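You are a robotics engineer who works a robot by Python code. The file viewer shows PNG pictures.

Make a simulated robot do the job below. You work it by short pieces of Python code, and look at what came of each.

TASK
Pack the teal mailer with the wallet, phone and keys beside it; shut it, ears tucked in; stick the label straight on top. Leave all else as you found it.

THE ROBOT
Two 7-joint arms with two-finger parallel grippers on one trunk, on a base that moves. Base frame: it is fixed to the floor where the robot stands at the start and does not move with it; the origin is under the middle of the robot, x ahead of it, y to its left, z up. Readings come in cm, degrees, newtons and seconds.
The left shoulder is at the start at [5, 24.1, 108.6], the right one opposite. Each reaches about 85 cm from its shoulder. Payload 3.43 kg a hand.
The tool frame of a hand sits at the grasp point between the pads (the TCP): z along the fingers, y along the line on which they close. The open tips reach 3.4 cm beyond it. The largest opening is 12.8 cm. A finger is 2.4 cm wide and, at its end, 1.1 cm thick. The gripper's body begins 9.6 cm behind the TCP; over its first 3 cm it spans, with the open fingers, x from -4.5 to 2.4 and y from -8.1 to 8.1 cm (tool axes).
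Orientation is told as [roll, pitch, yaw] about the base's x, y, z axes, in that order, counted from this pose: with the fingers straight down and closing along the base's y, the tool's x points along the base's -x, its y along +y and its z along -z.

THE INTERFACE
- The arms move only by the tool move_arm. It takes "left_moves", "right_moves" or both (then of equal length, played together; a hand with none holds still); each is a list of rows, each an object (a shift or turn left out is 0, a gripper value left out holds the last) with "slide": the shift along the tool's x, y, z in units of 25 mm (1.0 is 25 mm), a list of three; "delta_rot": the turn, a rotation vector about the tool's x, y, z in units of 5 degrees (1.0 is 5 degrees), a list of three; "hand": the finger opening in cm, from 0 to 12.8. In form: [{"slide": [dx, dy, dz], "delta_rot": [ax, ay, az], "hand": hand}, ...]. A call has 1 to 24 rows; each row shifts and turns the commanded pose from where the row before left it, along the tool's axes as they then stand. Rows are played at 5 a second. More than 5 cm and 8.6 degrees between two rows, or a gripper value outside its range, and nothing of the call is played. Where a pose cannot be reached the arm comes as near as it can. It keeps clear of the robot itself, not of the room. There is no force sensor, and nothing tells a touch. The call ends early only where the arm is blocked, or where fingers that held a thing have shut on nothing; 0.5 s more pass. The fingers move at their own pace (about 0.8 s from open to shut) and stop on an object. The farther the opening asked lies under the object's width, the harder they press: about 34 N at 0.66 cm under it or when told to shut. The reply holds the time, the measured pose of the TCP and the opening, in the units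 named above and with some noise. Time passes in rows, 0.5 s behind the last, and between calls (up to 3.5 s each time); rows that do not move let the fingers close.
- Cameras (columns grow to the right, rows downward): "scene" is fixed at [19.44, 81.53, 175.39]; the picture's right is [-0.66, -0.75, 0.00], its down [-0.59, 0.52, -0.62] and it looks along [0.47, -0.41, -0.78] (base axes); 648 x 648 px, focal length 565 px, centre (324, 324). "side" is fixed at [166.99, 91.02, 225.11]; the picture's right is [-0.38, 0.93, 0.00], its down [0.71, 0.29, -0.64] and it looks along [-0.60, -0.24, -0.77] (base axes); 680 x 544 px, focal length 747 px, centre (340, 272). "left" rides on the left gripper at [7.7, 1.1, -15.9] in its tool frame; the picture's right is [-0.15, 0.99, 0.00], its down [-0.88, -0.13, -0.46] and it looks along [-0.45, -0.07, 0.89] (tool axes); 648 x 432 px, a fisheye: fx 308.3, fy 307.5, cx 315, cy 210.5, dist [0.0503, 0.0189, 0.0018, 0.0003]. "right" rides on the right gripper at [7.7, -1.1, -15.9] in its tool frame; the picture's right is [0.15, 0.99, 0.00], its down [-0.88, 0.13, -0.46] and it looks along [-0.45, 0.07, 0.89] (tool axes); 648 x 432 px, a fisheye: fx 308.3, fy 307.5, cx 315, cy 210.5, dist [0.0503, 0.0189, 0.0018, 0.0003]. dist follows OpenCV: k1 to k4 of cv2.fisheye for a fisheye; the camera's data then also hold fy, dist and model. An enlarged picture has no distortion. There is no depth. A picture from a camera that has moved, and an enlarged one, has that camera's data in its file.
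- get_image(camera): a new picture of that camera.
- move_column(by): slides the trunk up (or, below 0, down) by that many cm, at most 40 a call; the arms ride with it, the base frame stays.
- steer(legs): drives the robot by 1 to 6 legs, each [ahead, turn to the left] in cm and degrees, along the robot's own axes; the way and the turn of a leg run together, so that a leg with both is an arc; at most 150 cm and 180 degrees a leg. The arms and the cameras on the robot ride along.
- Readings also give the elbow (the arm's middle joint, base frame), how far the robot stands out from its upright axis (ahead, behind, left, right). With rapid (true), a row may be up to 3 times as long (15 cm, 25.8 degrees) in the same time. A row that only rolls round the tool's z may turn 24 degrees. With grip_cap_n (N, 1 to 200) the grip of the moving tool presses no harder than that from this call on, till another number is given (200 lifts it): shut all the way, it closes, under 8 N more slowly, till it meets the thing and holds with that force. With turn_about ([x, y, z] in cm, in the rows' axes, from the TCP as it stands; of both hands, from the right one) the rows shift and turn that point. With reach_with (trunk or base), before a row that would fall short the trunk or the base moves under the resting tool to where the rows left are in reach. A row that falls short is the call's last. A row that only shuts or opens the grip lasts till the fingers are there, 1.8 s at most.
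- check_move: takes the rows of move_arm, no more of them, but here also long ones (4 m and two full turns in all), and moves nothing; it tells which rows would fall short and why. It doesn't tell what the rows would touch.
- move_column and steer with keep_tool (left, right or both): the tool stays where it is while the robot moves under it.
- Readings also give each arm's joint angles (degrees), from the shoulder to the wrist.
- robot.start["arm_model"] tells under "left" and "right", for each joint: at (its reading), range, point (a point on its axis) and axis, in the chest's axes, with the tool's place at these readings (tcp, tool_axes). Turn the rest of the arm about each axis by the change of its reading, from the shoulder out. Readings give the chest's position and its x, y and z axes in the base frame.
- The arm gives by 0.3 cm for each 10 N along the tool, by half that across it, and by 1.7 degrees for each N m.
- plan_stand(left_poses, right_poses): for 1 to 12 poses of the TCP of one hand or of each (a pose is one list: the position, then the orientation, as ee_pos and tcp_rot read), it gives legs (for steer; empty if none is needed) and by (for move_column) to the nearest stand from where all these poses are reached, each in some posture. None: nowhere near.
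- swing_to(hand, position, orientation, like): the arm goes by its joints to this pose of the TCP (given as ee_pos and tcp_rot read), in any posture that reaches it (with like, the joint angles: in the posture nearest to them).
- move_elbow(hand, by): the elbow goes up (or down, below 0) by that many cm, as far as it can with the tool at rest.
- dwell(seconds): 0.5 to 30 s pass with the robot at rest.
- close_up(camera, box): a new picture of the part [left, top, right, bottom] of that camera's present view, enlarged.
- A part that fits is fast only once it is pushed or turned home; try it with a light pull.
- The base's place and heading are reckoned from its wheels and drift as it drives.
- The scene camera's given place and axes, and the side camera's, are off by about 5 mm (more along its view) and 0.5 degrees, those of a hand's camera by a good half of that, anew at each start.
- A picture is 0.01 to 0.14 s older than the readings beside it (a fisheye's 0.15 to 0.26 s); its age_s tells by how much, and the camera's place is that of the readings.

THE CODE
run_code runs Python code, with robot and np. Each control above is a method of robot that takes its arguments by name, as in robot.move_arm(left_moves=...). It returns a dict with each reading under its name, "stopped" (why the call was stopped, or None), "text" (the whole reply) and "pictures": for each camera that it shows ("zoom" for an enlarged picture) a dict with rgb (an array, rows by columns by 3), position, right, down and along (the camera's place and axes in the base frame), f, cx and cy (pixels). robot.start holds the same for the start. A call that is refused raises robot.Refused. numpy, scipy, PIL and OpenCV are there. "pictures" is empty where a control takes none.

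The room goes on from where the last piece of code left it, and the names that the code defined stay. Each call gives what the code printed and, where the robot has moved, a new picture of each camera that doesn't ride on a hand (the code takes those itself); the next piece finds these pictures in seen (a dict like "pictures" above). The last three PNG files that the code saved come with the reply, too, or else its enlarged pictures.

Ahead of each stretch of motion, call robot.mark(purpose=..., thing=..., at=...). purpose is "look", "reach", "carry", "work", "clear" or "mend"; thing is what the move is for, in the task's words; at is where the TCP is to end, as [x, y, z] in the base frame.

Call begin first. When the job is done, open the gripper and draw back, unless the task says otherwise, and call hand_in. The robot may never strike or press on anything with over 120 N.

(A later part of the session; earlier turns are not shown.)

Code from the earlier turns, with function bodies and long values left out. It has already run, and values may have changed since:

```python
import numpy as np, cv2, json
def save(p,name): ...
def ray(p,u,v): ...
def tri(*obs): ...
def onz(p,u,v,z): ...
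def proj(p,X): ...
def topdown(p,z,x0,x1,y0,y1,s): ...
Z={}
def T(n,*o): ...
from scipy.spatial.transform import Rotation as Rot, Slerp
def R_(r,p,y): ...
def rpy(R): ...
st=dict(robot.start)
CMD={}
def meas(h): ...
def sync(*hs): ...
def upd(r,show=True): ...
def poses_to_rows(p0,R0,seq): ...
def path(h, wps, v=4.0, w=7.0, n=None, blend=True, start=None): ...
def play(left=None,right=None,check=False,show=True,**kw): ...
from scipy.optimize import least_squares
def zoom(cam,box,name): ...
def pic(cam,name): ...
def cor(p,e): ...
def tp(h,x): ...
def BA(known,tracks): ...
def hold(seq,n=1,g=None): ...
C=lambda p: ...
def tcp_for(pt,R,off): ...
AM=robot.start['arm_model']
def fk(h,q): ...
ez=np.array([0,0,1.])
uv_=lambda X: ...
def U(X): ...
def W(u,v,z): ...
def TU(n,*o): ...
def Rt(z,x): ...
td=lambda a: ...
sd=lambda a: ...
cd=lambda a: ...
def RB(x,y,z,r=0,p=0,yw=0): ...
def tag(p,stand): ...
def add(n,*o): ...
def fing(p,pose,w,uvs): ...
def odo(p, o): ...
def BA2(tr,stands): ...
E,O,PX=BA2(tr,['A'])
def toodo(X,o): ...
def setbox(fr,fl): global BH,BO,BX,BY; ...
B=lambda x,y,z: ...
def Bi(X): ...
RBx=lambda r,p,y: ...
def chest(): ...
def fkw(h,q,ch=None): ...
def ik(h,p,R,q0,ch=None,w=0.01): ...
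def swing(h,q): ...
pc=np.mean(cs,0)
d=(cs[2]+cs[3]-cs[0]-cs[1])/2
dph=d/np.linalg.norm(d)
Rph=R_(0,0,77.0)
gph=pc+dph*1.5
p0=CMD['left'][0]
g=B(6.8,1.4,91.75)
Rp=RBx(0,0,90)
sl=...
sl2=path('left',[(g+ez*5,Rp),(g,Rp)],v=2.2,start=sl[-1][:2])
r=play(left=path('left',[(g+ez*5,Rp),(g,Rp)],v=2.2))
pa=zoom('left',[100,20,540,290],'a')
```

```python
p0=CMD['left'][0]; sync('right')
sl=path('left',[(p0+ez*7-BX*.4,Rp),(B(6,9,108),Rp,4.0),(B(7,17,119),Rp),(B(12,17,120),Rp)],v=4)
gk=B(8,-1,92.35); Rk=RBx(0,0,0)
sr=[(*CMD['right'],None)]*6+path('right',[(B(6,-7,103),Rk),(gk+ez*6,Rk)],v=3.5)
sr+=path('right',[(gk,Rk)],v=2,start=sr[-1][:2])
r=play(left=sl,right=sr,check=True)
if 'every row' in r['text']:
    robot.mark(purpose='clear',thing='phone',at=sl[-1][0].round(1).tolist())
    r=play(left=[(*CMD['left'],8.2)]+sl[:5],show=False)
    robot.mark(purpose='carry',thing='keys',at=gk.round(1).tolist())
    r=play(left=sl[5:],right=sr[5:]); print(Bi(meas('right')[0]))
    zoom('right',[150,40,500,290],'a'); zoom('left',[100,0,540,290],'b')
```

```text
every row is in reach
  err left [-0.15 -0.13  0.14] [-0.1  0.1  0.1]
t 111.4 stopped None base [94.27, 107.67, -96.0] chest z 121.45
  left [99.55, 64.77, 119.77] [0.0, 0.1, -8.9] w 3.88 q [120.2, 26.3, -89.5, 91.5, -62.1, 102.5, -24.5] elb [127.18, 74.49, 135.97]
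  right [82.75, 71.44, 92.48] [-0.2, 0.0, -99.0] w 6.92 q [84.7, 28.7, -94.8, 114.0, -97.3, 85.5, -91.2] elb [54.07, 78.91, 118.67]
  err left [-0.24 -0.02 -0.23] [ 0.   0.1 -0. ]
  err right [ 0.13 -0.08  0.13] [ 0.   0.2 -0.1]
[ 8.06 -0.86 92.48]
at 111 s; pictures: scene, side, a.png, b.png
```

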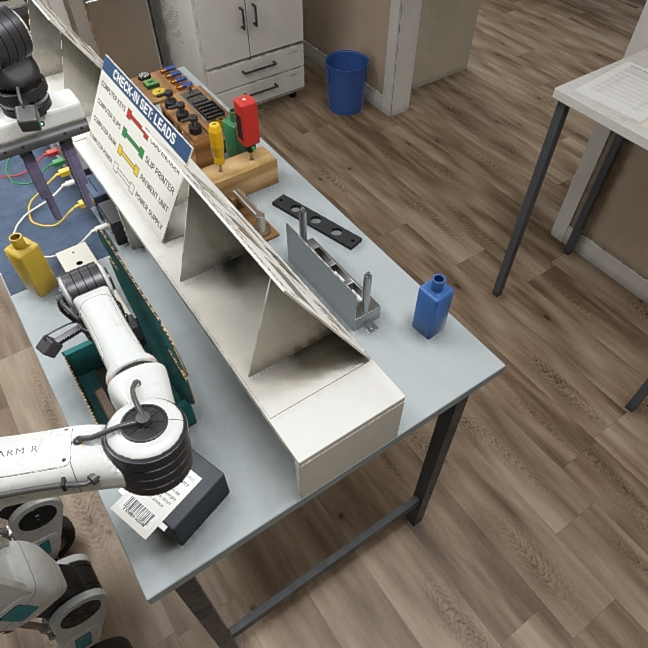

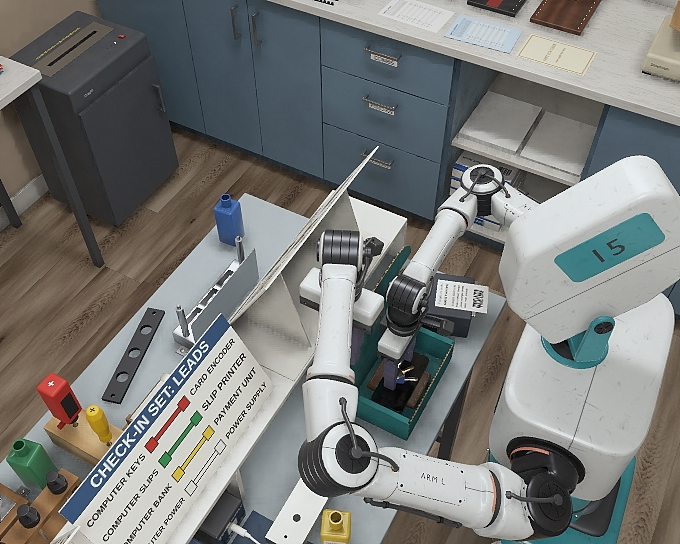

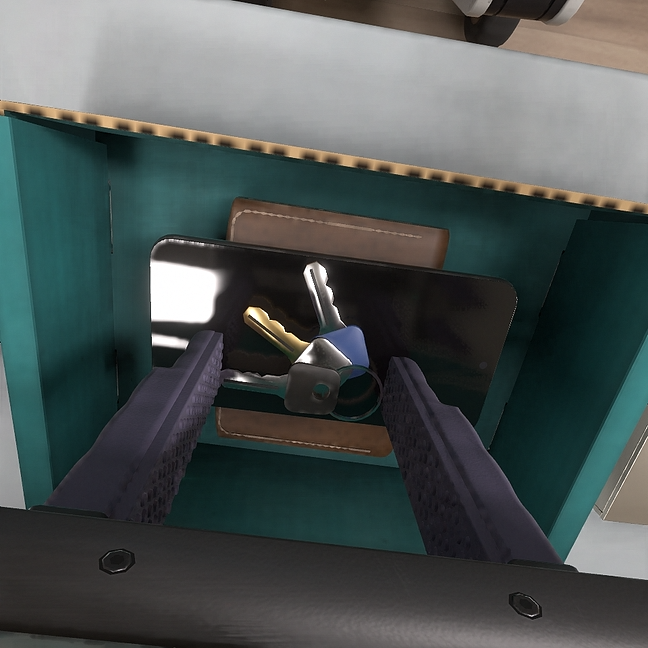

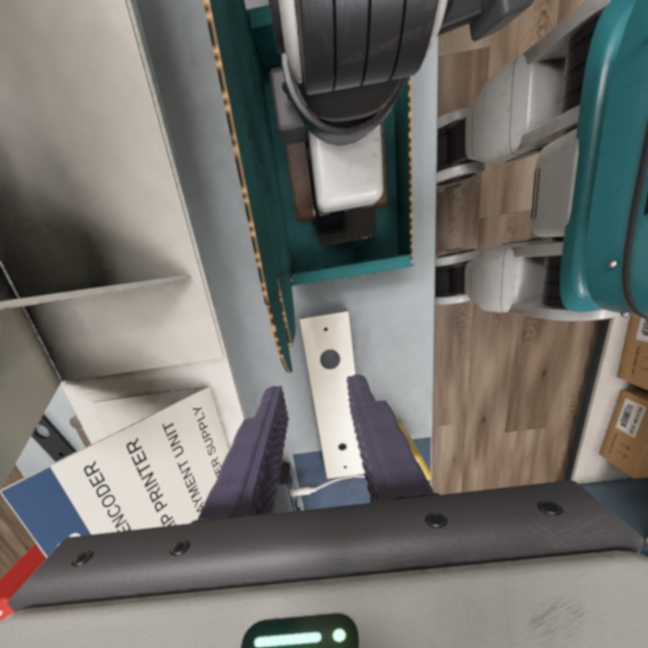

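```python
def foldpose(s,th,z=106.0,r=3.9,hx=14.45,hy=10.35):
    return B(hx-r*sd(th),s*(hy+r*cd(th)),z),RBx(0,0,s*(90+th))
p0=CMD['right'][0]
sr=path('right',[(p0+ez*6-BX*1,Rk),(B(5,-8,108),RBx(0,0,-35),3.0),(B(8,-14,118.5),RBx(0,0,-72)),foldpose(-1,0,119)],v=4,w=8)
sl=[(*CMD['left'],None)]*(len(sr)-4)+path('left',[(*foldpose(1,0,119),3.0)],n=4)
fl=[(*foldpose(1,0,z),None) for z in (112,106)]+[(*foldpose(1,t),None) for t in (20,40,60,80,100,110,118,125,132)]
fr=[(*foldpose(-1,0,z),None) for z in (112,106)]+[(*foldpose(-1,t),None) for t in (20,40,60,80,100,110,118,125,132)]
print(len(sr)); r=play(left=sl[-13:]+fl,right=sr[-13:]+fr,check=True)
r=play(left=sl,right=sr,check=True)
if 'every row' in r['text']:
    robot.mark(purpose='clear',thing='keys',at=(p0+ez*6).round(1).tolist())
    r=play(right=[(*CMD['right'],8.2)]+sr[:2],show=False,grip_cap_n=200)
    robot.mark(purpose='reach',thing='teal mailer: side flaps and ears',at=foldpose(-1,0)[0].round(1).tolist())
    r=play(left=hold(sl[2:]),right=hold(sr[2:]),grip_cap_n=200); print(Bi(meas('left')[0]),Bi(meas('right')[0]))
    e1=zoom('right',[170,20,470,280],'e1'); e2=zoom('left',[170,20,470,280],'e2')
```

```text
14
every row is in reach
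every row is in reach
  err right [ 0.26  0.09 -0.  ] [ 0.3  0.5 -0.2]
t 116.2 stopped None base [94.27, 107.67, -96.0] chest z 121.49
  left [96.46, 62.82, 118.88] [0.0, 0.0, -8.9] w 2.98 q [118.5, 20.2, -90.6, 84.4, -63.9, 101.4, -26.2] elb [123.74, 73.13, 135.72]
  right [69.07, 67.11, 119.24] [-0.2, -0.6, 170.9] w 2.96 q [121.3, 42.3, -92.9, 95.7, -64.8, 106.1, -30.6] elb [48.4, 86.55, 133.96]
  err left [-0.23  0.03 -0.12] [ 0.  0. -0.]
  err right [ 0.53 -0.08  0.24] [ 0.3  0.6 -0.2]
[ 14.46  14.01 118.88] [ 14.45 -13.71 119.24]
at 116 s; pictures: scene, side, e1.png, e2.png
```

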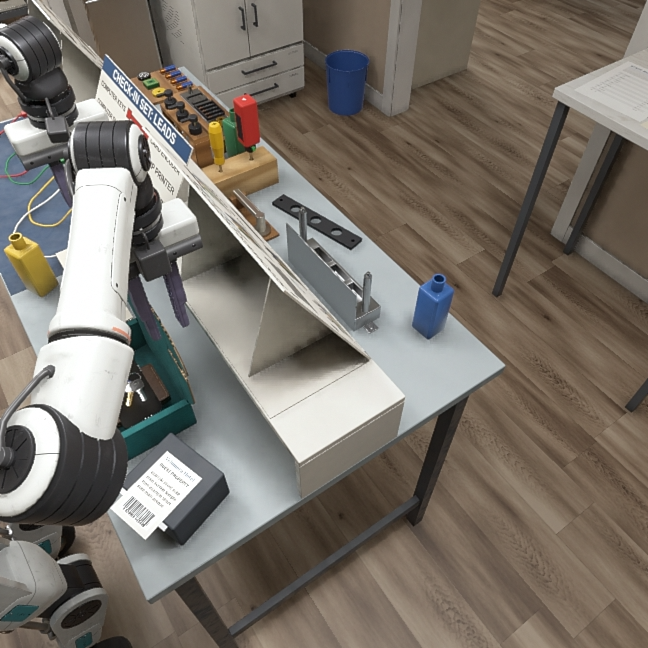

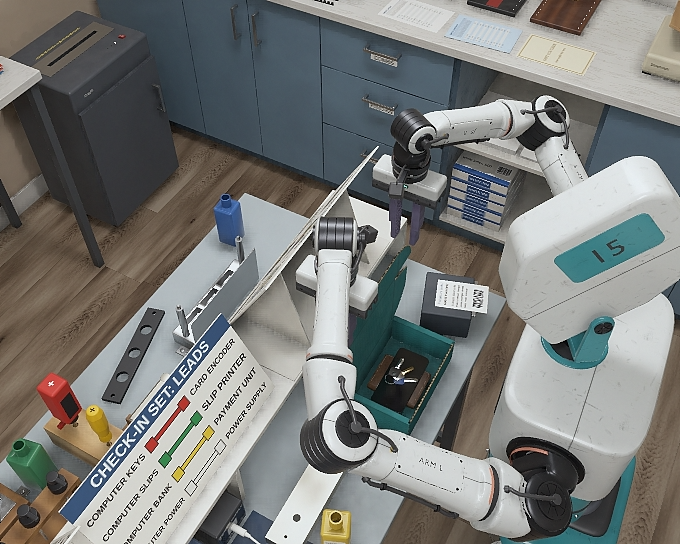

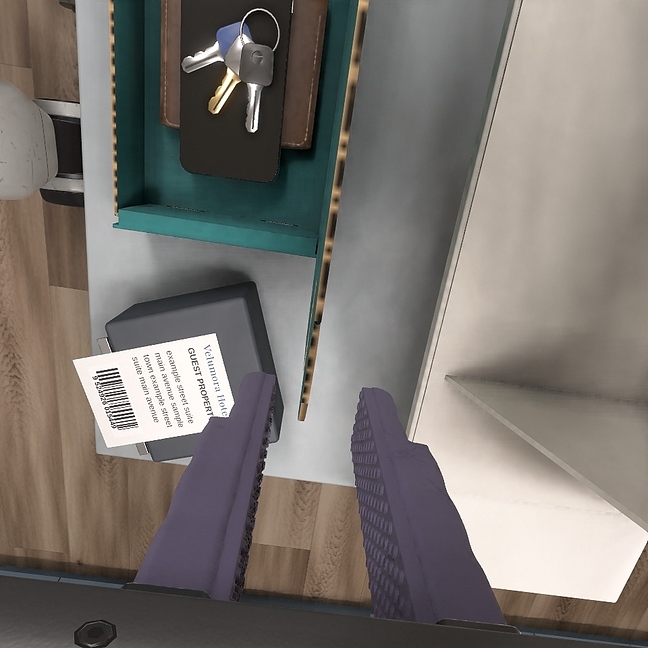

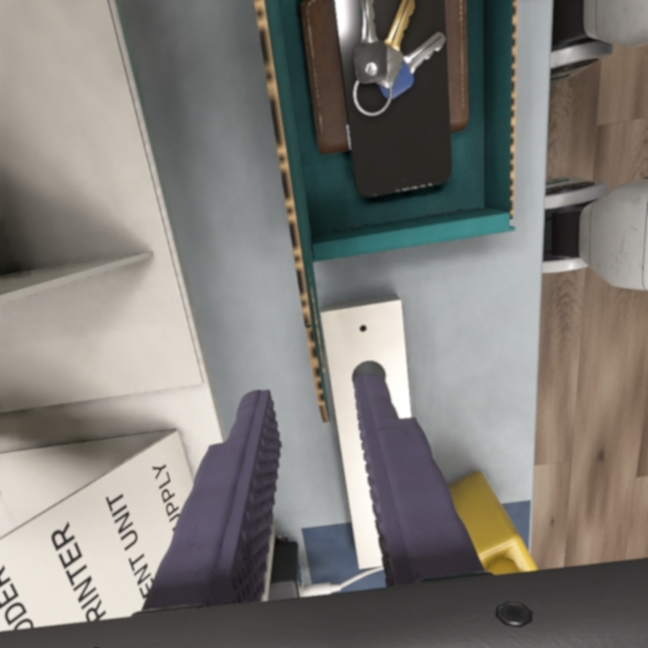

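```python
print('R ear root',Bi(onz(C(e1),318,323,114.05)),'tip',Bi(onz(C(e1),302,420,108.1)),'corner',Bi(onz(C(e1),112,227,93.03)))
print('L ear root',Bi(onz(C(e2),306,318,114.05)),'tip',Bi(onz(C(e2),326,421,108.1)),'corner',Bi(onz(C(e2),515,231,93.03)))
def psync(k=0.7,*hs):
    for h in hs or ('left','right'):
        p,R=meas(h); p0,R0=CMD[h]; CMD[h]=(p0+k*(p-p0),Rot.from_rotvec(k*Rot.from_matrix(R@R0.T).as_rotvec()).as_matrix()@R0)
psync()
HS=(('left',1),('right',-1))
sq={h:path(h,[(*foldpose(s,0,113),None),(*foldpose(s,0),1.25)],v=3) for h,s in HS}
r=play(**{h:hold(q,1) for h,q in sq.items()},show=False)
robot.mark(purpose='work',thing='teal mailer: fold side flaps and ears in',at=foldpose(1,130)[0].round(1).tolist())
r=play(**{h:[(*foldpose(s,t),None) for t in [4,10,17,24,31,38,45,52,57,60]] for h,s in HS})
zoom('right',[170,20,470,280],'a'); zoom('left',[170,20,470,280],'b'); zoom('side',[300,250,500,450],'c')
```

```text
R ear root [ 14.29 -10.95 114.05] tip [ 14.41 -17.41 108.1 ] corner [ -0.12 -11.31  93.03]
L ear root [ 14.31  10.48 114.05] tip [ 14.37  17.2  108.1 ] corner [-7.000e-02  1.112e+01  9.303e+01]
  err left [ 0.12 -0.12  0.06] [-0.1  0.  -0. ]
  err right [-0.11 -0.01 -0.05] [ 0.2 -0.1 -0.1]
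t 120.4 stopped None base [94.27, 107.67, -96.0] chest z 121.4
  left [95.09, 66.55, 106.12] [-0.3, 0.0, 50.8] w 1.36 q [112.8, 21.5, -101.5, 102.2, -70.0, 83.2, 44.2] elb [124.59, 72.11, 132.6]
  right [70.88, 70.29, 105.85] [0.0, -0.1, 111.4] w 1.38 q [113.2, 48.2, -102.2, 115.8, -73.9, 88.4, 38.2] elb [46.04, 87.1, 129.72]
  err left [-0.2   0.12  0.12] [-0.2 -0.2 -0.3]
  err right [-0.1   0.06 -0.15] [0.1 0.  0.3]
at 120 s; pictures: scene, side, a.png, b.png, c.png
```

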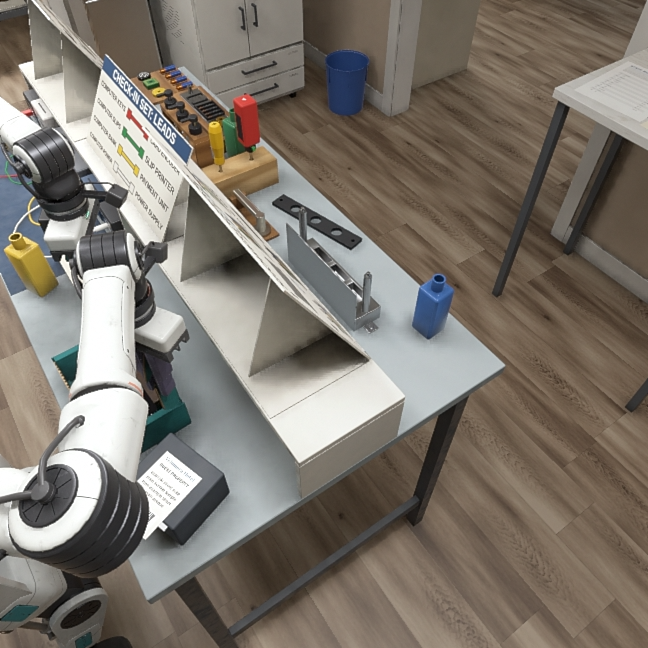

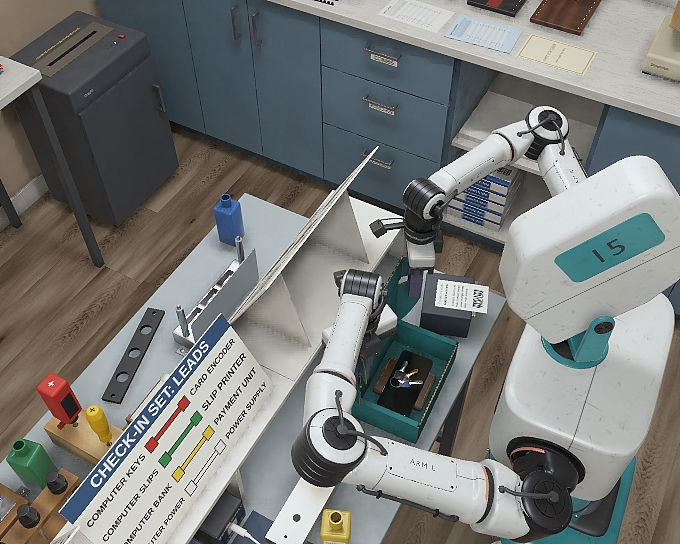

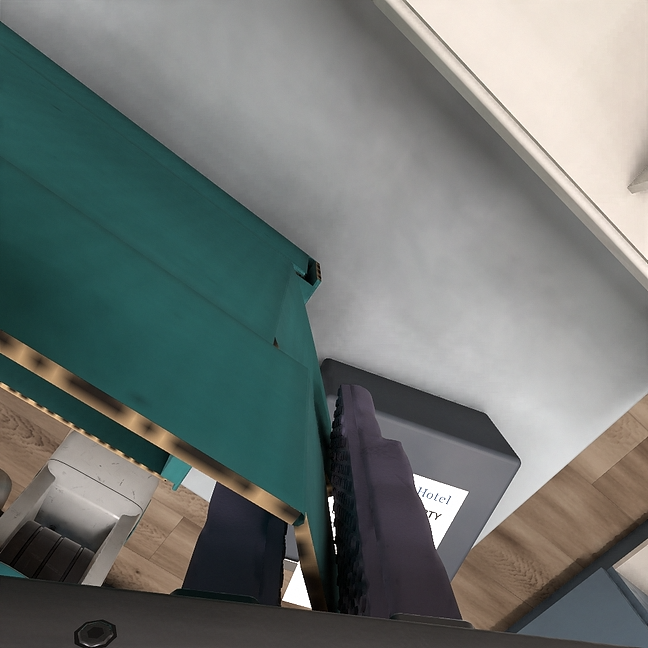

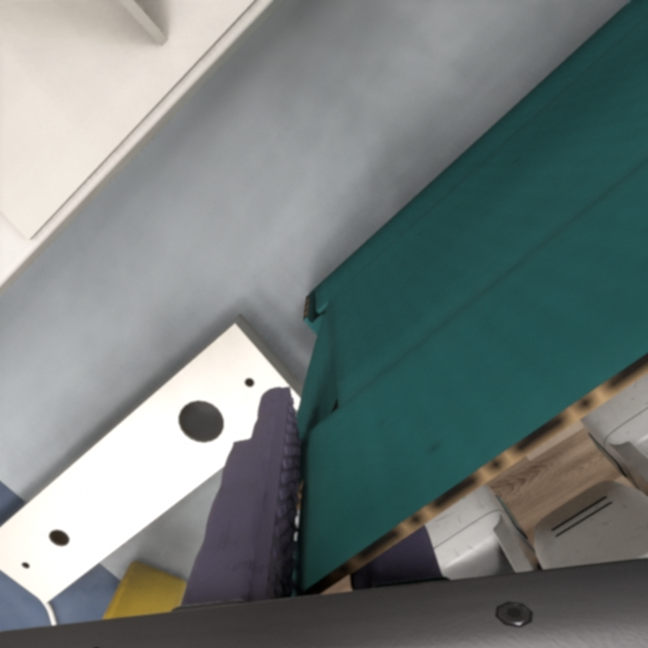

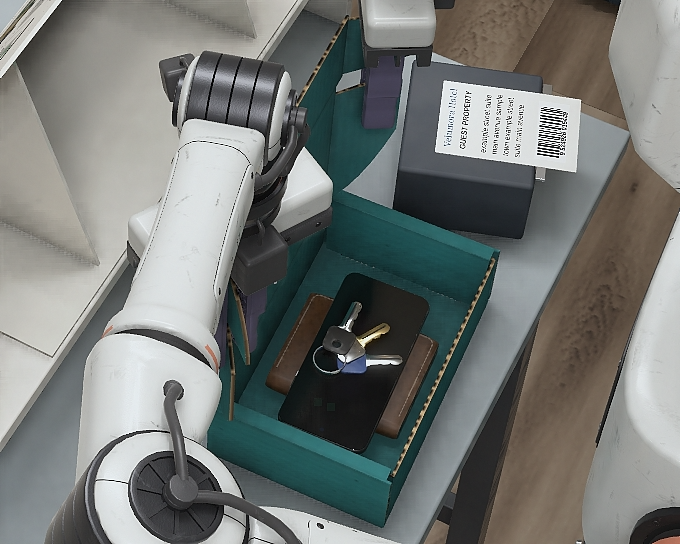

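```python
a,b,c=Z['a'],Z['b'],Z['c']
OD=O['A']
F=lambda p,u,v,z:Bi(toodo(onz(C(p),u,v,z),OD)) if p['cam'] in('scene','side') else Bi(onz(C(p),u,v,z))
print('front R',F(c,500,252,93.03),'front L',F(c,390,486,93.03),'back L',F(c,208,413,93.0))
print('back R top',F(a,321,281,93.0),'back L top',F(b,304,318,93.0))
print('ear root R',F(a,297,521,114.05),'dust root R',F(a,276,345,107.2),'ear root low R',F(a,312,368,107.5))
print('ear root L',F(b,305,594,114.05),'dust root L',F(b,337,405,107.2),'ear root low L',F(b,311,428,107.5))
print(Bi(meas('left')[0]),Bi(meas('right')[0]))
```

```text
front R [ -0.89 -11.34  93.03] front L [-2.   11.34 93.03] back L [12.35 12.41 93.  ]
back R top [ 13.56 -10.7   93.  ] back L top [12.51 11.44 93.  ]
ear root R [ 12.91 -10.4  114.05] dust root R [ 13.19  -9.28 107.2 ] ear root low R [ 13.36 -10.33 107.5 ]
ear root L [ 11.76  11.38 114.05] dust root L [ 12.18  10.05 107.2 ] ear root low L [ 12.18  11.   107.5 ]
[ 10.99  12.08 106.12] [ 11.03 -12.41 105.85]
at 120 s; pictures: none, as the robot has not moved
```

```python
def fp(s,H,th,dl,r,z=106.0,by=0.0):
    a=s*th+by
    return B(H[0]-r*sd(th+s*by),H[1]+s*r*cd(th+s*by),z),RBx(0,0,s*(90+th+dl)+by)
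tl=fp(1,(12.25,10.55),33,8,3.9,by=2.8)
robot.mark(purpose='mend',thing='teal mailer: left flaps',at=tl[0].round(1).tolist())
r=play(left=hold([(*CMD['left'],2.8)]+path('left',[tl],n=3),1))
a=zoom('right',[170,20,470,280],'a'); b=zoom('left',[170,20,470,280],'b'); c=zoom('side',[300,250,500,450],'c')
```

```text
t 121.8 stopped None base [94.27, 107.67, -96.0] chest z 121.4
  left [96.63, 67.29, 106.15] [-0.2, 0.0, 35.0] w 2.81 q [111.8, 25.1, -99.8, 106.1, -71.3, 84.6, 29.4] elb [126.1, 72.13, 132.06]
  right [71.01, 70.4, 105.87] [0.1, 0.2, 111.7] w 1.41 q [113.2, 48.2, -102.1, 115.8, -74.0, 88.3, 38.0] elb [46.04, 87.1, 129.72]
  err left [-0.23 -0.01  0.15] [-0.2 -0.1  0.1]
at 122 s; pictures: scene, side, a.png, b.png, c.png
```

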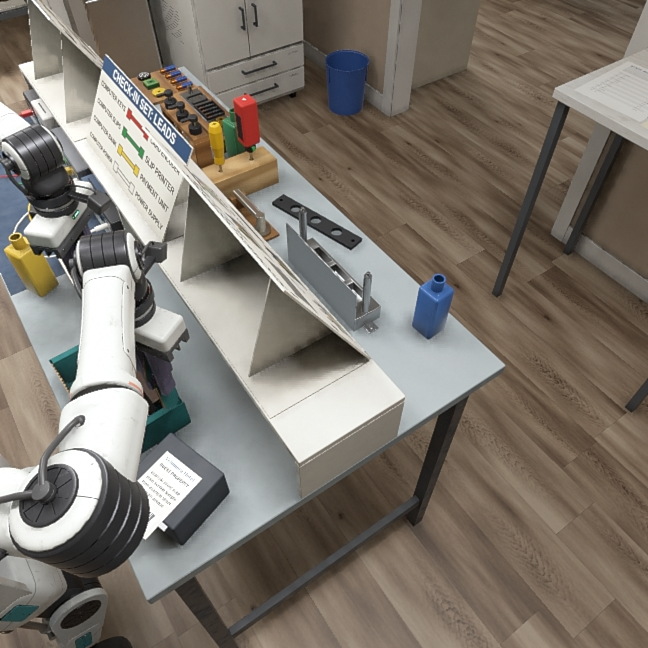

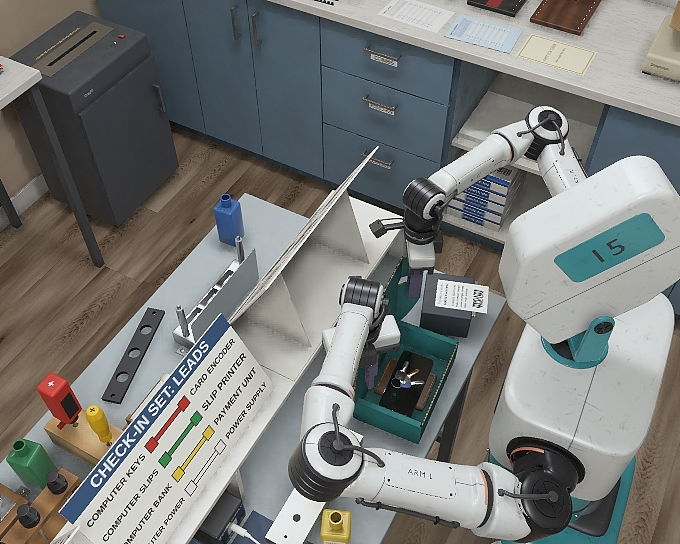

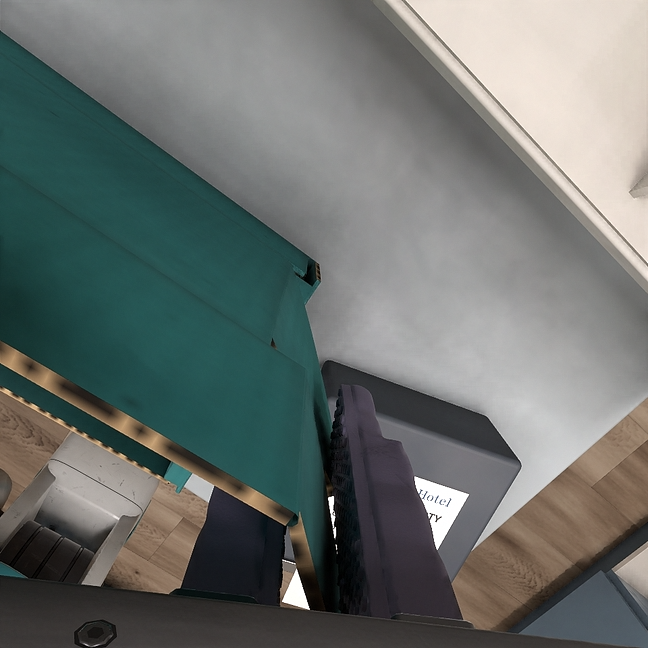

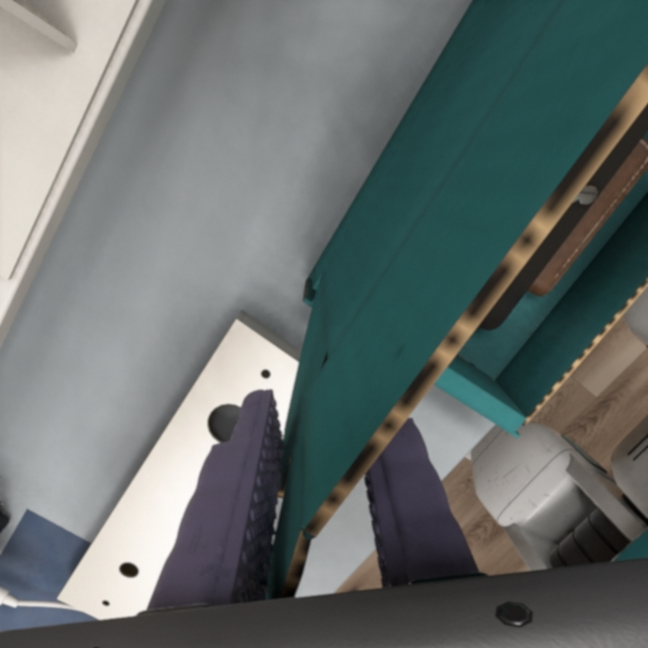

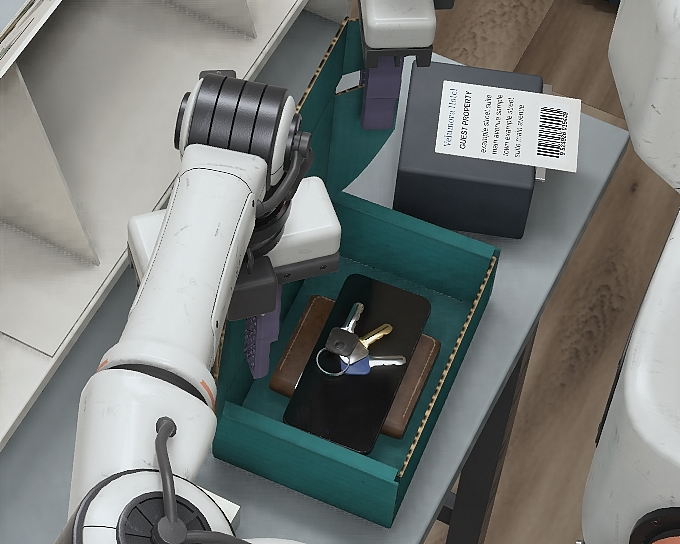

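```python
print('front R',F(c,501,252,93.03),'front L',F(c,397,487,93.03),'back L',F(c,213,415,93.0))
print('back R top',F(a,321,282,93.0),'back L top',F(b,304,298,93.0),'front L',F(b,519,436,93.03))
print('ear root R',F(a,294,522,114.05),'dust root R',F(a,273,345,107.2),'ear root low R',F(a,309,368,107.5),'ear edge',F(a,321,610,113.6),'dust tip',F(a,330,490,105.2))
print('ear root L',F(b,308,535,114.05),'dust root L',F(b,325,360,107.2),'ear edge',F(b,289,597,113.7),'dust tip',F(b,281,492,105.2))
print('edge',F(c,628,130,85.95),F(c,412,544,85.95))
zoom('left',[250,120,390,290],'a2'); zoom('right',[250,120,390,290],'b2')
```

```text
front R [ -0.95 -11.37  93.03] front L [-2.47 11.17 93.03] back L [11.95 12.38 93.  ]
back R top [ 13.65 -10.68  93.  ] back L top [12.03 11.81 93.  ] front L [-2.45 10.92 93.03]
ear root R [ 12.99 -10.4  114.05] dust root R [ 13.26  -9.21 107.2 ] ear root low R [ 13.43 -10.25 107.5 ] ear edge [ 11.57 -12.08 113.6 ] dust tip [ 10.03 -13.85 105.2 ]
ear root L [ 11.47  11.64 114.05] dust root L [ 11.83  10.53 107.2 ] ear edge [ 10.8   13.24 113.7 ] dust tip [  9.91  15.75 105.2 ]
edge [ -4.39 -33.41  85.95] [-4.37 11.21 85.95]
at 122 s; pictures: a2.png, b2.png
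```

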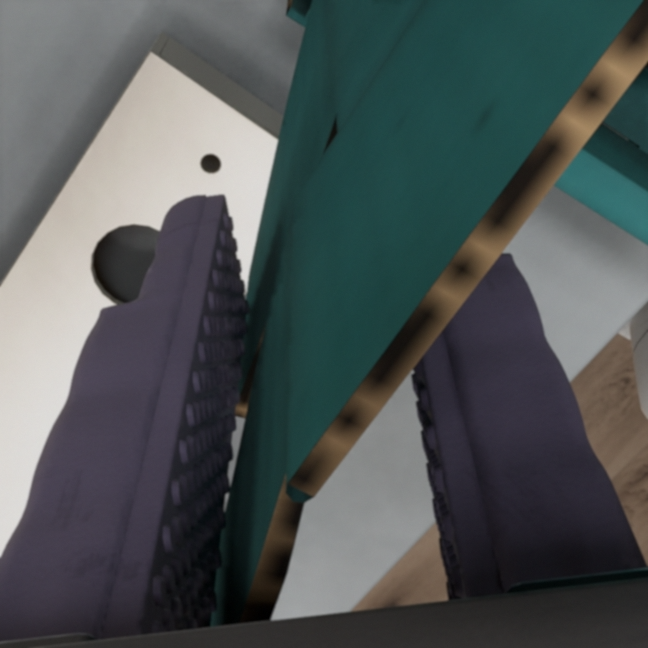

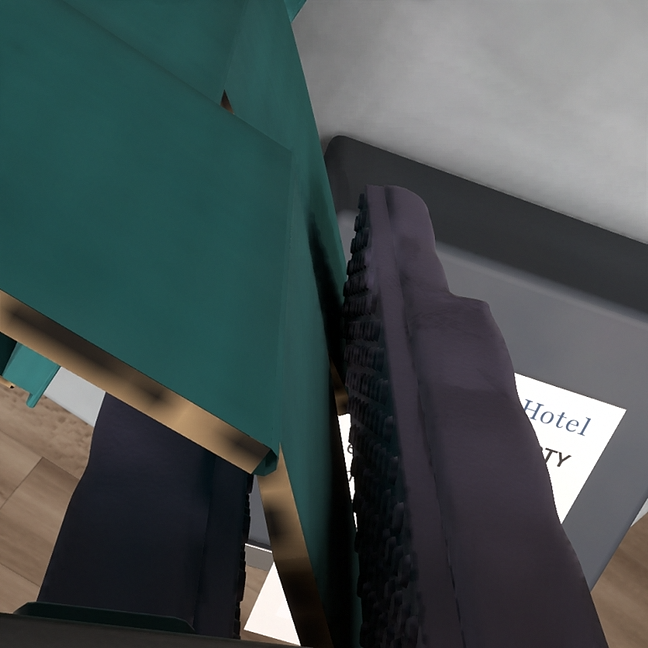

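```python
tl=fp(1,(11.9,11.05),19,12,3.9,by=3.9)
pr=CMD['right']; tr0=fp(-1,(13.3,-9.75),46,15,3.55,by=3.9)
sl=path('left',[(*tl,0.9)],n=3); sr=path('right',[(*tr0,0.9)],n=3)
sl=hold(sl,1); sr=hold(sr,1)
HL1=np.array([14.9,10.35]);HR1=np.array([14.9,-10.35])
for t in np.linspace(0,1,11)[1:]:
    by=3.9*(1-t)
    sl.append((*fp(1,np.array([11.9,11.05])*(1-t)+HL1*t,19+(75-19)*t,12+2*t,3.9,by=by),None))
    sr.append((*fp(-1,np.array([13.3,-9.75])*(1-t)+HR1*t,46+(75-46)*t,15-t,3.55+.15*t,by=by),None))
robot.mark(purpose='work',thing='teal mailer: fold side flaps and ears in',at=foldpose(1,130)[0].round(1).tolist())
r=play(left=sl,right=sr)
a=zoom('right',[170,20,470,280],'a'); b=zoom('left',[170,20,470,280],'b'); c=zoom('side',[300,250,500,450],'c')
```

```text
t 125.0 stopped stopped in row 14 (right hand): the held thing left the tool; the commanded pose is now the measured one base [94.27, 107.67, -96.0] chest z 121.47
  left [94.03, 66.7, 106.13] [0.0, -0.2, 80.0] w 0.98 q [115.4, 19.3, -104.8, 100.9, -67.1, 80.3, 72.4] elb [123.34, 72.51, 134.06]
  right [71.92, 69.63, 105.92] [-0.1, 0.0, 82.6] w 1.12 q [114.7, 45.8, -104.2, 114.4, -72.9, 86.6, 67.3] elb [47.05, 86.52, 130.99]
t: 125.0
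left_ee_pos: [94.03, 66.7, 106.13]
left_tcp_rot: [0.0, -0.2, 80.0]
left_gripper_width: 0.98
left_joint angles: [115.4, 19.3, -104.8, 100.9, -67.1, 80.3, 72.4]
left_elbow: [123.34, 72.51, 134.06]
right_ee_pos: [71.92, 69.63, 105.92]
right_tcp_rot: [-0.1, 0.0, 82.6]
right_gripper_width: 1.12
right_joint angles: [114.7, 45.8, -104.2, 114.4, -72.9, 86.6, 67.3]
right_elbow: [47.05, 86.52, 130.99]
left joints allow a turn about the tool's z of: [250.0, -130.0]
right joints allow a turn about the tool's z of: [120.0, -240.0]
trunk travel left (down, up): [-38.7, 1.4]
robot x, y, heading: [94.27, 107.67, -96.0]
stands out: [50.9, 28.0, 38.4, 51.5]
chest position: [94.47, 107.64, 121.47]
chest axes: [[-0.1048, -0.9945, 0.0002], [0.9945, -0.1048, 0.0], [0.0, 0.0002, 1.0]]
stopped in row 14 (right hand): the held thing left the tool; the commanded pose is now the measured one
  err left [0. 0. 0.] [0. 0. 0.]
  err right [0. 0. 0.] [0. 0. 0.]
at 125 s; pictures: scene, side, a.png, b.png, c.png
```

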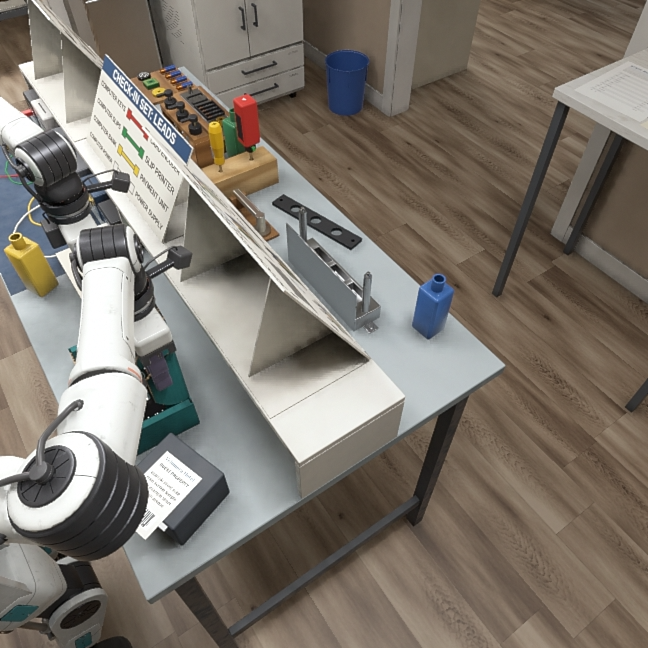

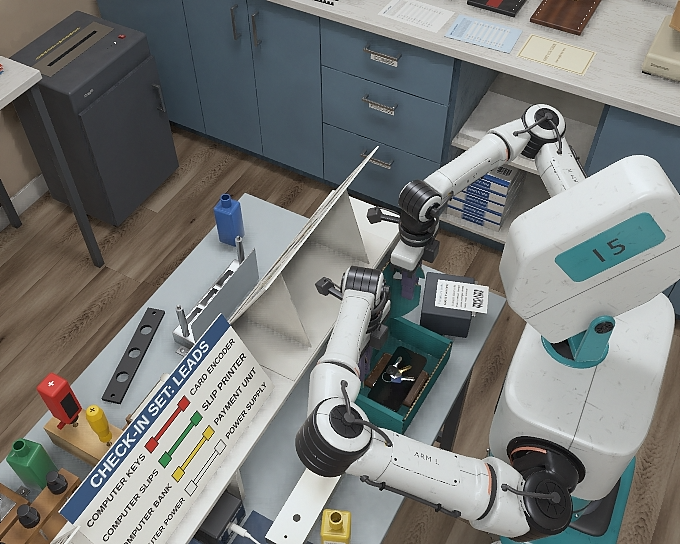

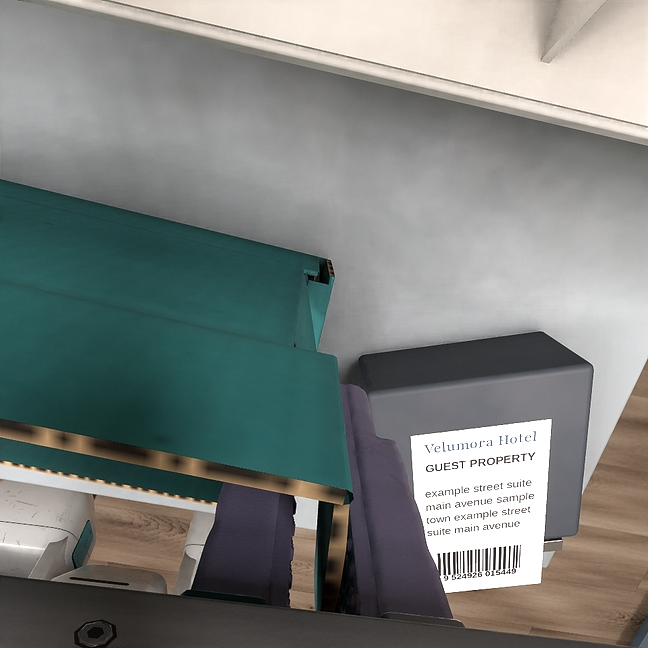

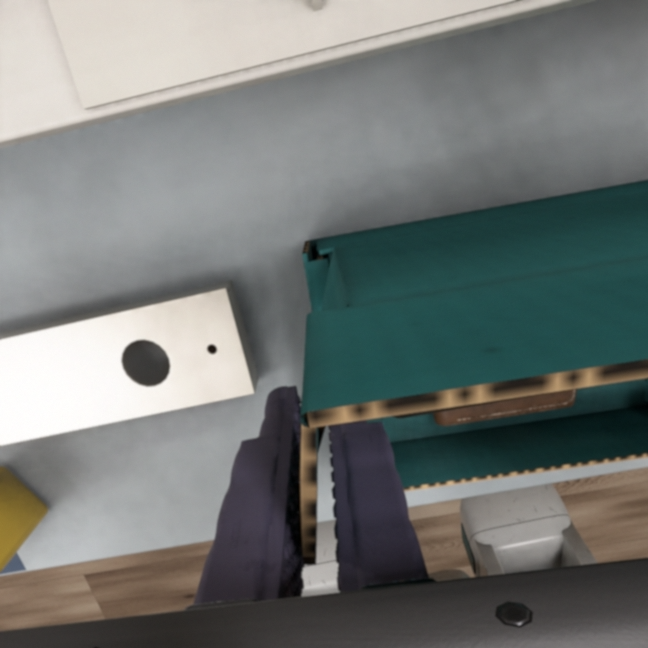

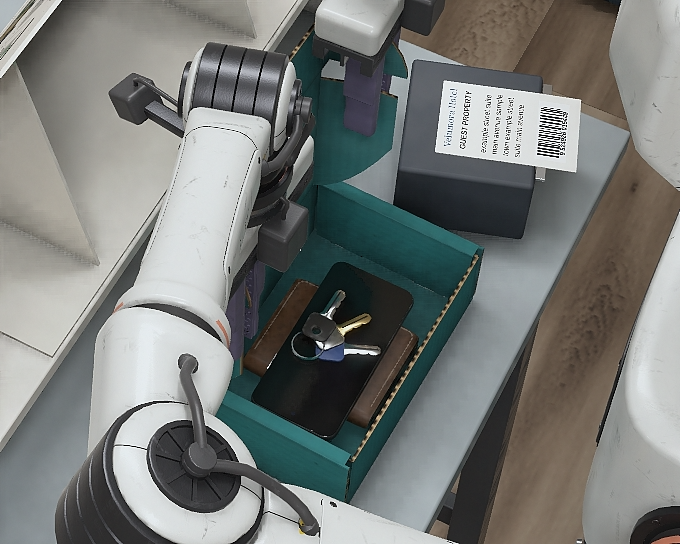

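```python
print('front R',F(c,484,249,93.03),'front L',F(c,347,468,93.03))
print('back R top',F(a,333,283,93.0),'back L top',F(b,305,263,93.0))
print('ear root R',F(a,344,497,114.05),'dust root R',F(a,295,348,107.2),'ear root low R',F(a,336,356,107.5),'ear edge',F(a,331,610,113.5))
print('ear root L',F(b,311,420,114.05),'dust root L',F(b,348,307,107.2),'low',F(b,307,314,107.5),'ear edge',F(b,309,562,112.5))
print(Bi(meas('left')[0]),Bi(meas('right')[0]))
```

```text
front R [  0.33 -10.98  93.03] front L [ 1.35 11.53 93.03]
back R top [ 14.46 -11.7   93.  ] back L top [15.11 10.78 93.  ]
ear root R [ 14.53 -11.22 114.05] dust root R [ 14.79 -10.2  107.2 ] ear root low R [ 14.85 -11.26 107.5 ] ear edge [ 11.83 -11.54 113.5 ]
ear root L [ 15.45  10.26 114.05] dust root L [ 15.61   9.31 107.2 ] low [ 15.68  10.38 107.5 ] ear edge [ 11.6   10.97 112.5 ]
[ 11.    11.01 106.13] [ 11.52 -11.28 105.92]
at 125 s; pictures: none, as the robot has not moved
```

```python
sl=[];sr=[]
HL0=np.array([15.45,9.85]);HR0=np.array([14.55,-10.65]);HL1=np.array([15.1,10.2]);HR1=np.array([15.1,-10.3])
for t in [.08,.22,.36,.5,.64,.78,.91,1]:
    by=-2.3*(1-t)
    sl.append((*fp(1,HL0*(1-t)+HL1*t,77.7+(125-77.7)*t,13.5-6*t,4.6,by=by),None))
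    sr.append((*fp(-1,HR0*(1-t)+HR1*t,76.2+(122-76.2)*t,10-4*t,3.1+.1*t,by=by),None))
sl[0]=(*sl[0][:2],1.3); sr[0]=(*sr[0][:2],1.3)
r=play(left=hold(sl,1),right=hold(sr,1))
a=zoom('right',[170,20,470,280],'a'); b=zoom('left',[170,20,470,280],'b'); c=zoom('side',[300,250,500,450],'c')
```

```text
t 127.1 stopped None base [94.27, 107.67, -96.0] chest z 121.46
  left [90.79, 66.89, 105.83] [0.0, -0.2, 123.6] w 1.31 q [118.4, 12.2, -108.5, 96.1, -62.8, 76.5, 115.6] elb [119.6, 72.8, 135.32]
  right [74.42, 68.53, 106.21] [0.1, 0.1, 42.8] w 1.34 q [115.9, 40.0, -105.9, 110.9, -71.3, 84.5, 108.4] elb [48.92, 84.6, 131.66]
  err left [ 0.22 -0.02 -0.17] [ 0.2  0.1 -0. ]
  err right [-0.01  0.17  0.21] [ 0.   0.1 -0.3]
at 127 s; pictures: scene, side, a.png, b.png, c.png
```

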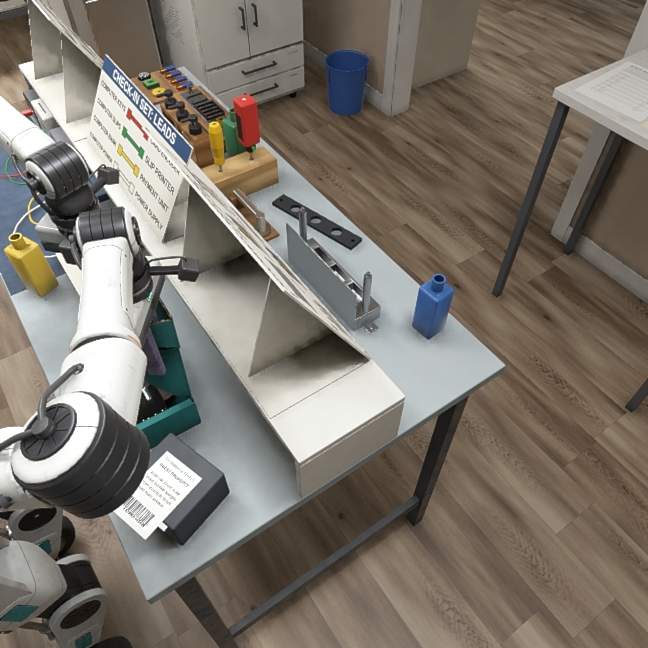

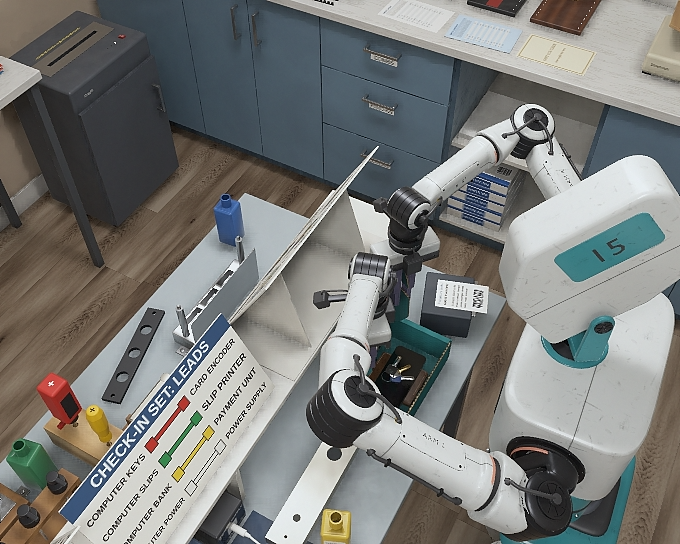

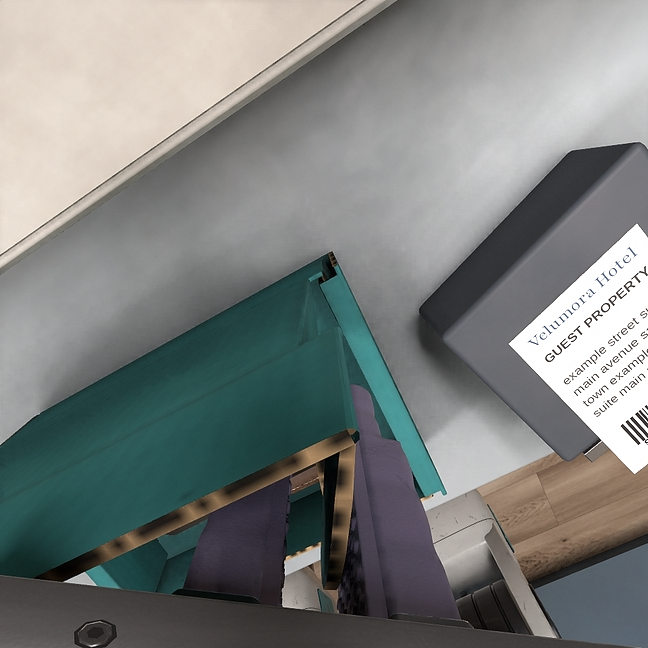

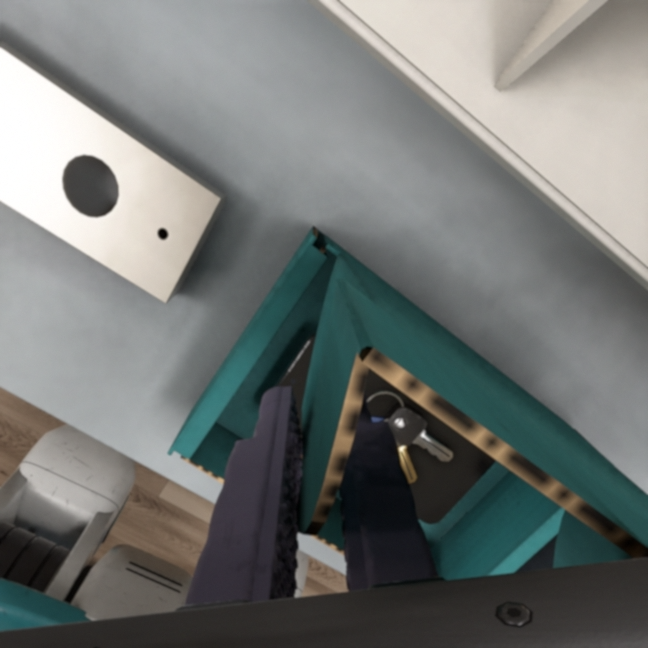

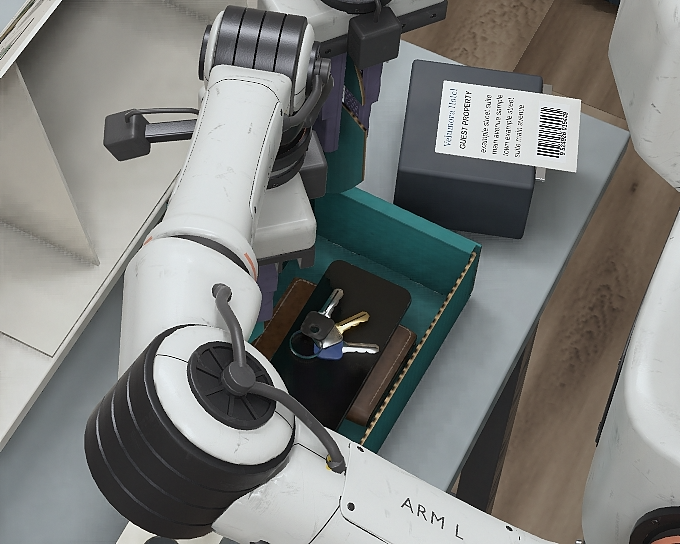

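```python
print('front R',F(c,481,245,93.03),F(a,446,493,93.03),'front L',F(b,168,452,93.03))
print('back R top',F(a,339,273,93.0),'back L top',F(b,314,243,93.0))
def ang(p,q,s): d=q-p; return np.degrees(np.arctan2(-d[0],s*d[1])).round(1)
e0,e1_=F(a,349,440,114.05),F(a,330,590,108.1); print('ear R',e0,e1_,F(a,341,332,107.5),ang(F(a,341,332,107.5),e1_,-1),'dust root',F(a,304,340,107.2))
e0,e1_=F(b,365,356,114.05),F(b,308,533,108.1); print('ear L',e0,e1_,F(b,340,270,107.5),ang(F(b,340,270,107.5),e1_,1),'dust root',F(b,372,297,107.2))
print(Bi(meas('left')[0]),Bi(meas('right')[0]))
print('dust R tip',F(c,367,132,105.2),F(c,364,181,99.1))
zoom('left',[260,100,380,260],'a2'); zoom('right',[260,110,380,280],'b2')
```

```text
front R [  0.68 -11.22  93.03] [  0.62 -11.07  93.03] front L [ 1.53 11.25 93.03]
back R top [ 14.72 -11.59  93.  ] back L top [15.71 10.6  93.  ]
ear R [ 15.52 -11.18 114.05] [  8.82  -7.3  108.1 ] [ 15.47 -11.35 107.5 ] 121.3 dust root [ 15.69 -10.4  107.2 ]
ear L [ 16.59  10.21 114.05] [ 10.15   6.95 108.1 ] [ 16.75  10.45 107.5 ] 117.9 dust root [ 16.64   9.36 107.2 ]
[ 11.31   7.78 105.83] [ 12.22  -8.64 106.21]
dust R tip [ 10.09  -8.11 105.2 ] [ 9.9  -8.16 99.1 ]
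at 127 s; pictures: a2.png, b2.png
```

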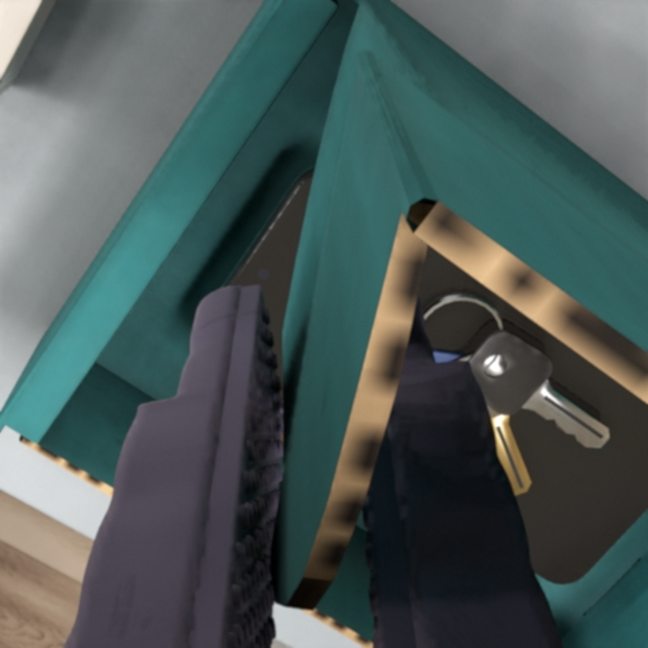

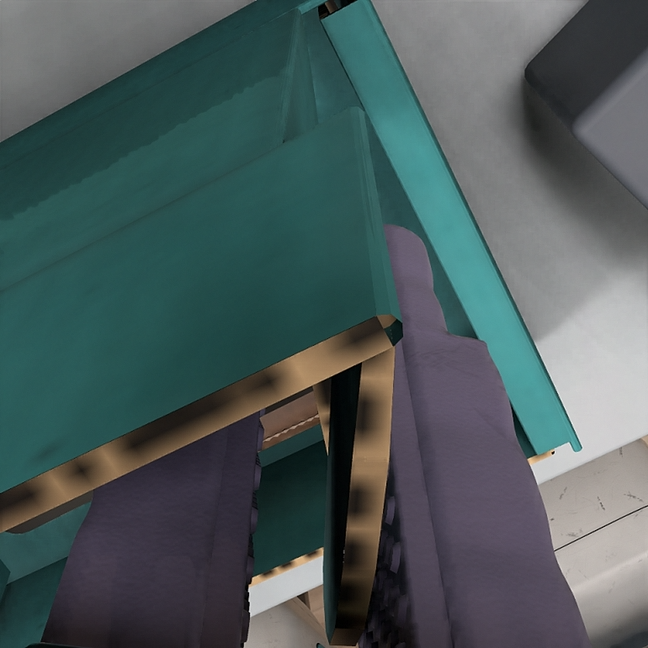

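```python
BO0,BX0,BY0=BO.copy(),BX.copy(),BY.copy()
setbox(B(0.62,-11.2,93),B(1.53,11.3,93))
print(BH,Bi(np.r_[st['robot x, y, heading'][:2],0]),Bi(meas('left')[0]),Bi(meas('right')[0]))
def Rh(pitch,yaw=0,spin=0):  # camera-above pose; pitch 0 = fingers down, 90 = fingers forward
    return Rot.from_euler('z',BH+yaw,degrees=True).as_matrix()@Rot.from_euler('y',-pitch,degrees=True).as_matrix()@R_(0,0,180+spin)
def iksw(h,p,R,ch,flip=False):
    # all swivels, analytic via FK fits on shoulder and wrist
    c,A=ch; m=AM[h]; sh=c+A@np.array(m['point'][1]); wr=p-R[:,2]*23.6; out=[]
    lo,hi=np.array(m['range']).T
    for j3 in range(-145,60,10):
        best=None
        for seed in ([90,30,j3,90,-120,70,60],[20,30,j3,90,-170,50,120]):
            seed=np.array(seed,float)
            if flip: seed[4]+=180; seed[5]*=-1; seed[6]-=180
            def res(x):
                q=np.r_[x[:2],j3,x[2:]]; pp,RR,_=fkw(h,q,ch); return np.r_[pp-p,np.degrees(Rot.from_matrix(RR@R.T).as_rotvec())*.5]
            s=least_squares(res,np.delete(seed,2),max_nfev=30); q=np.r_[s.x[:2],j3,s.x[2:]]
            if s.cost<1e-3 and (q[5]<0)==flip and abs(q[1])<90 and q[3]>0:
                out.append((min((q-lo).min(),(hi-q).min()),q)); break
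    return out
c0,A0=chest()
import time; t0=time.time()
for back,dz in ((28,0),(28,-15),(36,-15),(28,-28)):
    ch=(c0-A0[:,0]*back+ez*dz,A0)
    for pitch in (75,90):
        o=iksw('left',B(-7,10.9,90.3),Rh(pitch),ch)
        if o: m,q=max(o,key=lambda t:t[0]); print(back,dz,pitch,round(m,1),q.round(0))
print(time.time()-t0)
```

```text
-101.19780708232943 [-30.76   3.64   0.  ] [  9.92   8.14 105.83] [ 11.49  -8.24 106.21]
28 0 75 -12.3 [  91.    2. -145.  108. -176.   91.  145.]
28 0 90 -8.1 [ -17.  -31.   -5.   99.  -70.    9. -142.]
28 -15 75 2.5 [ 115.    8. -135.  125. -162.   87.  138.]
28 -15 90 -6.8 [ 111.   -2. -145.  121. -171.  102.  150.]
36 -15 75 2.0 [ 121.    1. -145.  110. -160.   69.  145.]
36 -15 90 -11.1 [ 109.    2. -145.  107. -175.   87.  146.]
28 -28 75 15.5 [ 124.   22. -115.  129. -147.   83.  116.]
28 -28 90 5.4 [ 133.    6. -135.  130. -159.   90.  142.]
3.2504477500915527
at 127 s; pictures: none, as the robot has not moved
```

```python
sq={}
for h,s in HS:
    q=path(h,[foldpose(s,93,r=4.0)],w=7,n=7); q[0]=(*q[0][:2],3.6); sq[h]=hold(q,2)
r=play(**sq)
a=zoom('right',[220,60,420,280],'a'); b=zoom('left',[220,60,420,280],'b'); c=zoom('side',[300,250,500,450],'c')
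```

```text
t 128.9 stopped None base [94.27, 107.67, -96.0] chest z 121.68
  left [92.75, 65.75, 105.94] [0.2, 0.1, 81.8] w 3.63 q [114.0, 17.0, -103.9, 97.6, -67.9, 80.9, 73.7] elb [121.9, 71.8, 133.46]
  right [72.69, 70.06, 106.11] [-0.1, 0.0, 75.8] w 3.63 q [114.4, 44.9, -103.5, 114.9, -72.8, 86.5, 75.7] elb [47.36, 86.06, 130.7]
  err left [ 0.1  -0.22 -0.06] [-0.1  0.2 -0. ]
  err right [-0.06  0.15  0.11] [-0.  -0.1 -0. ]
at 129 s; pictures: scene, side, a.png, b.png, c.png
```

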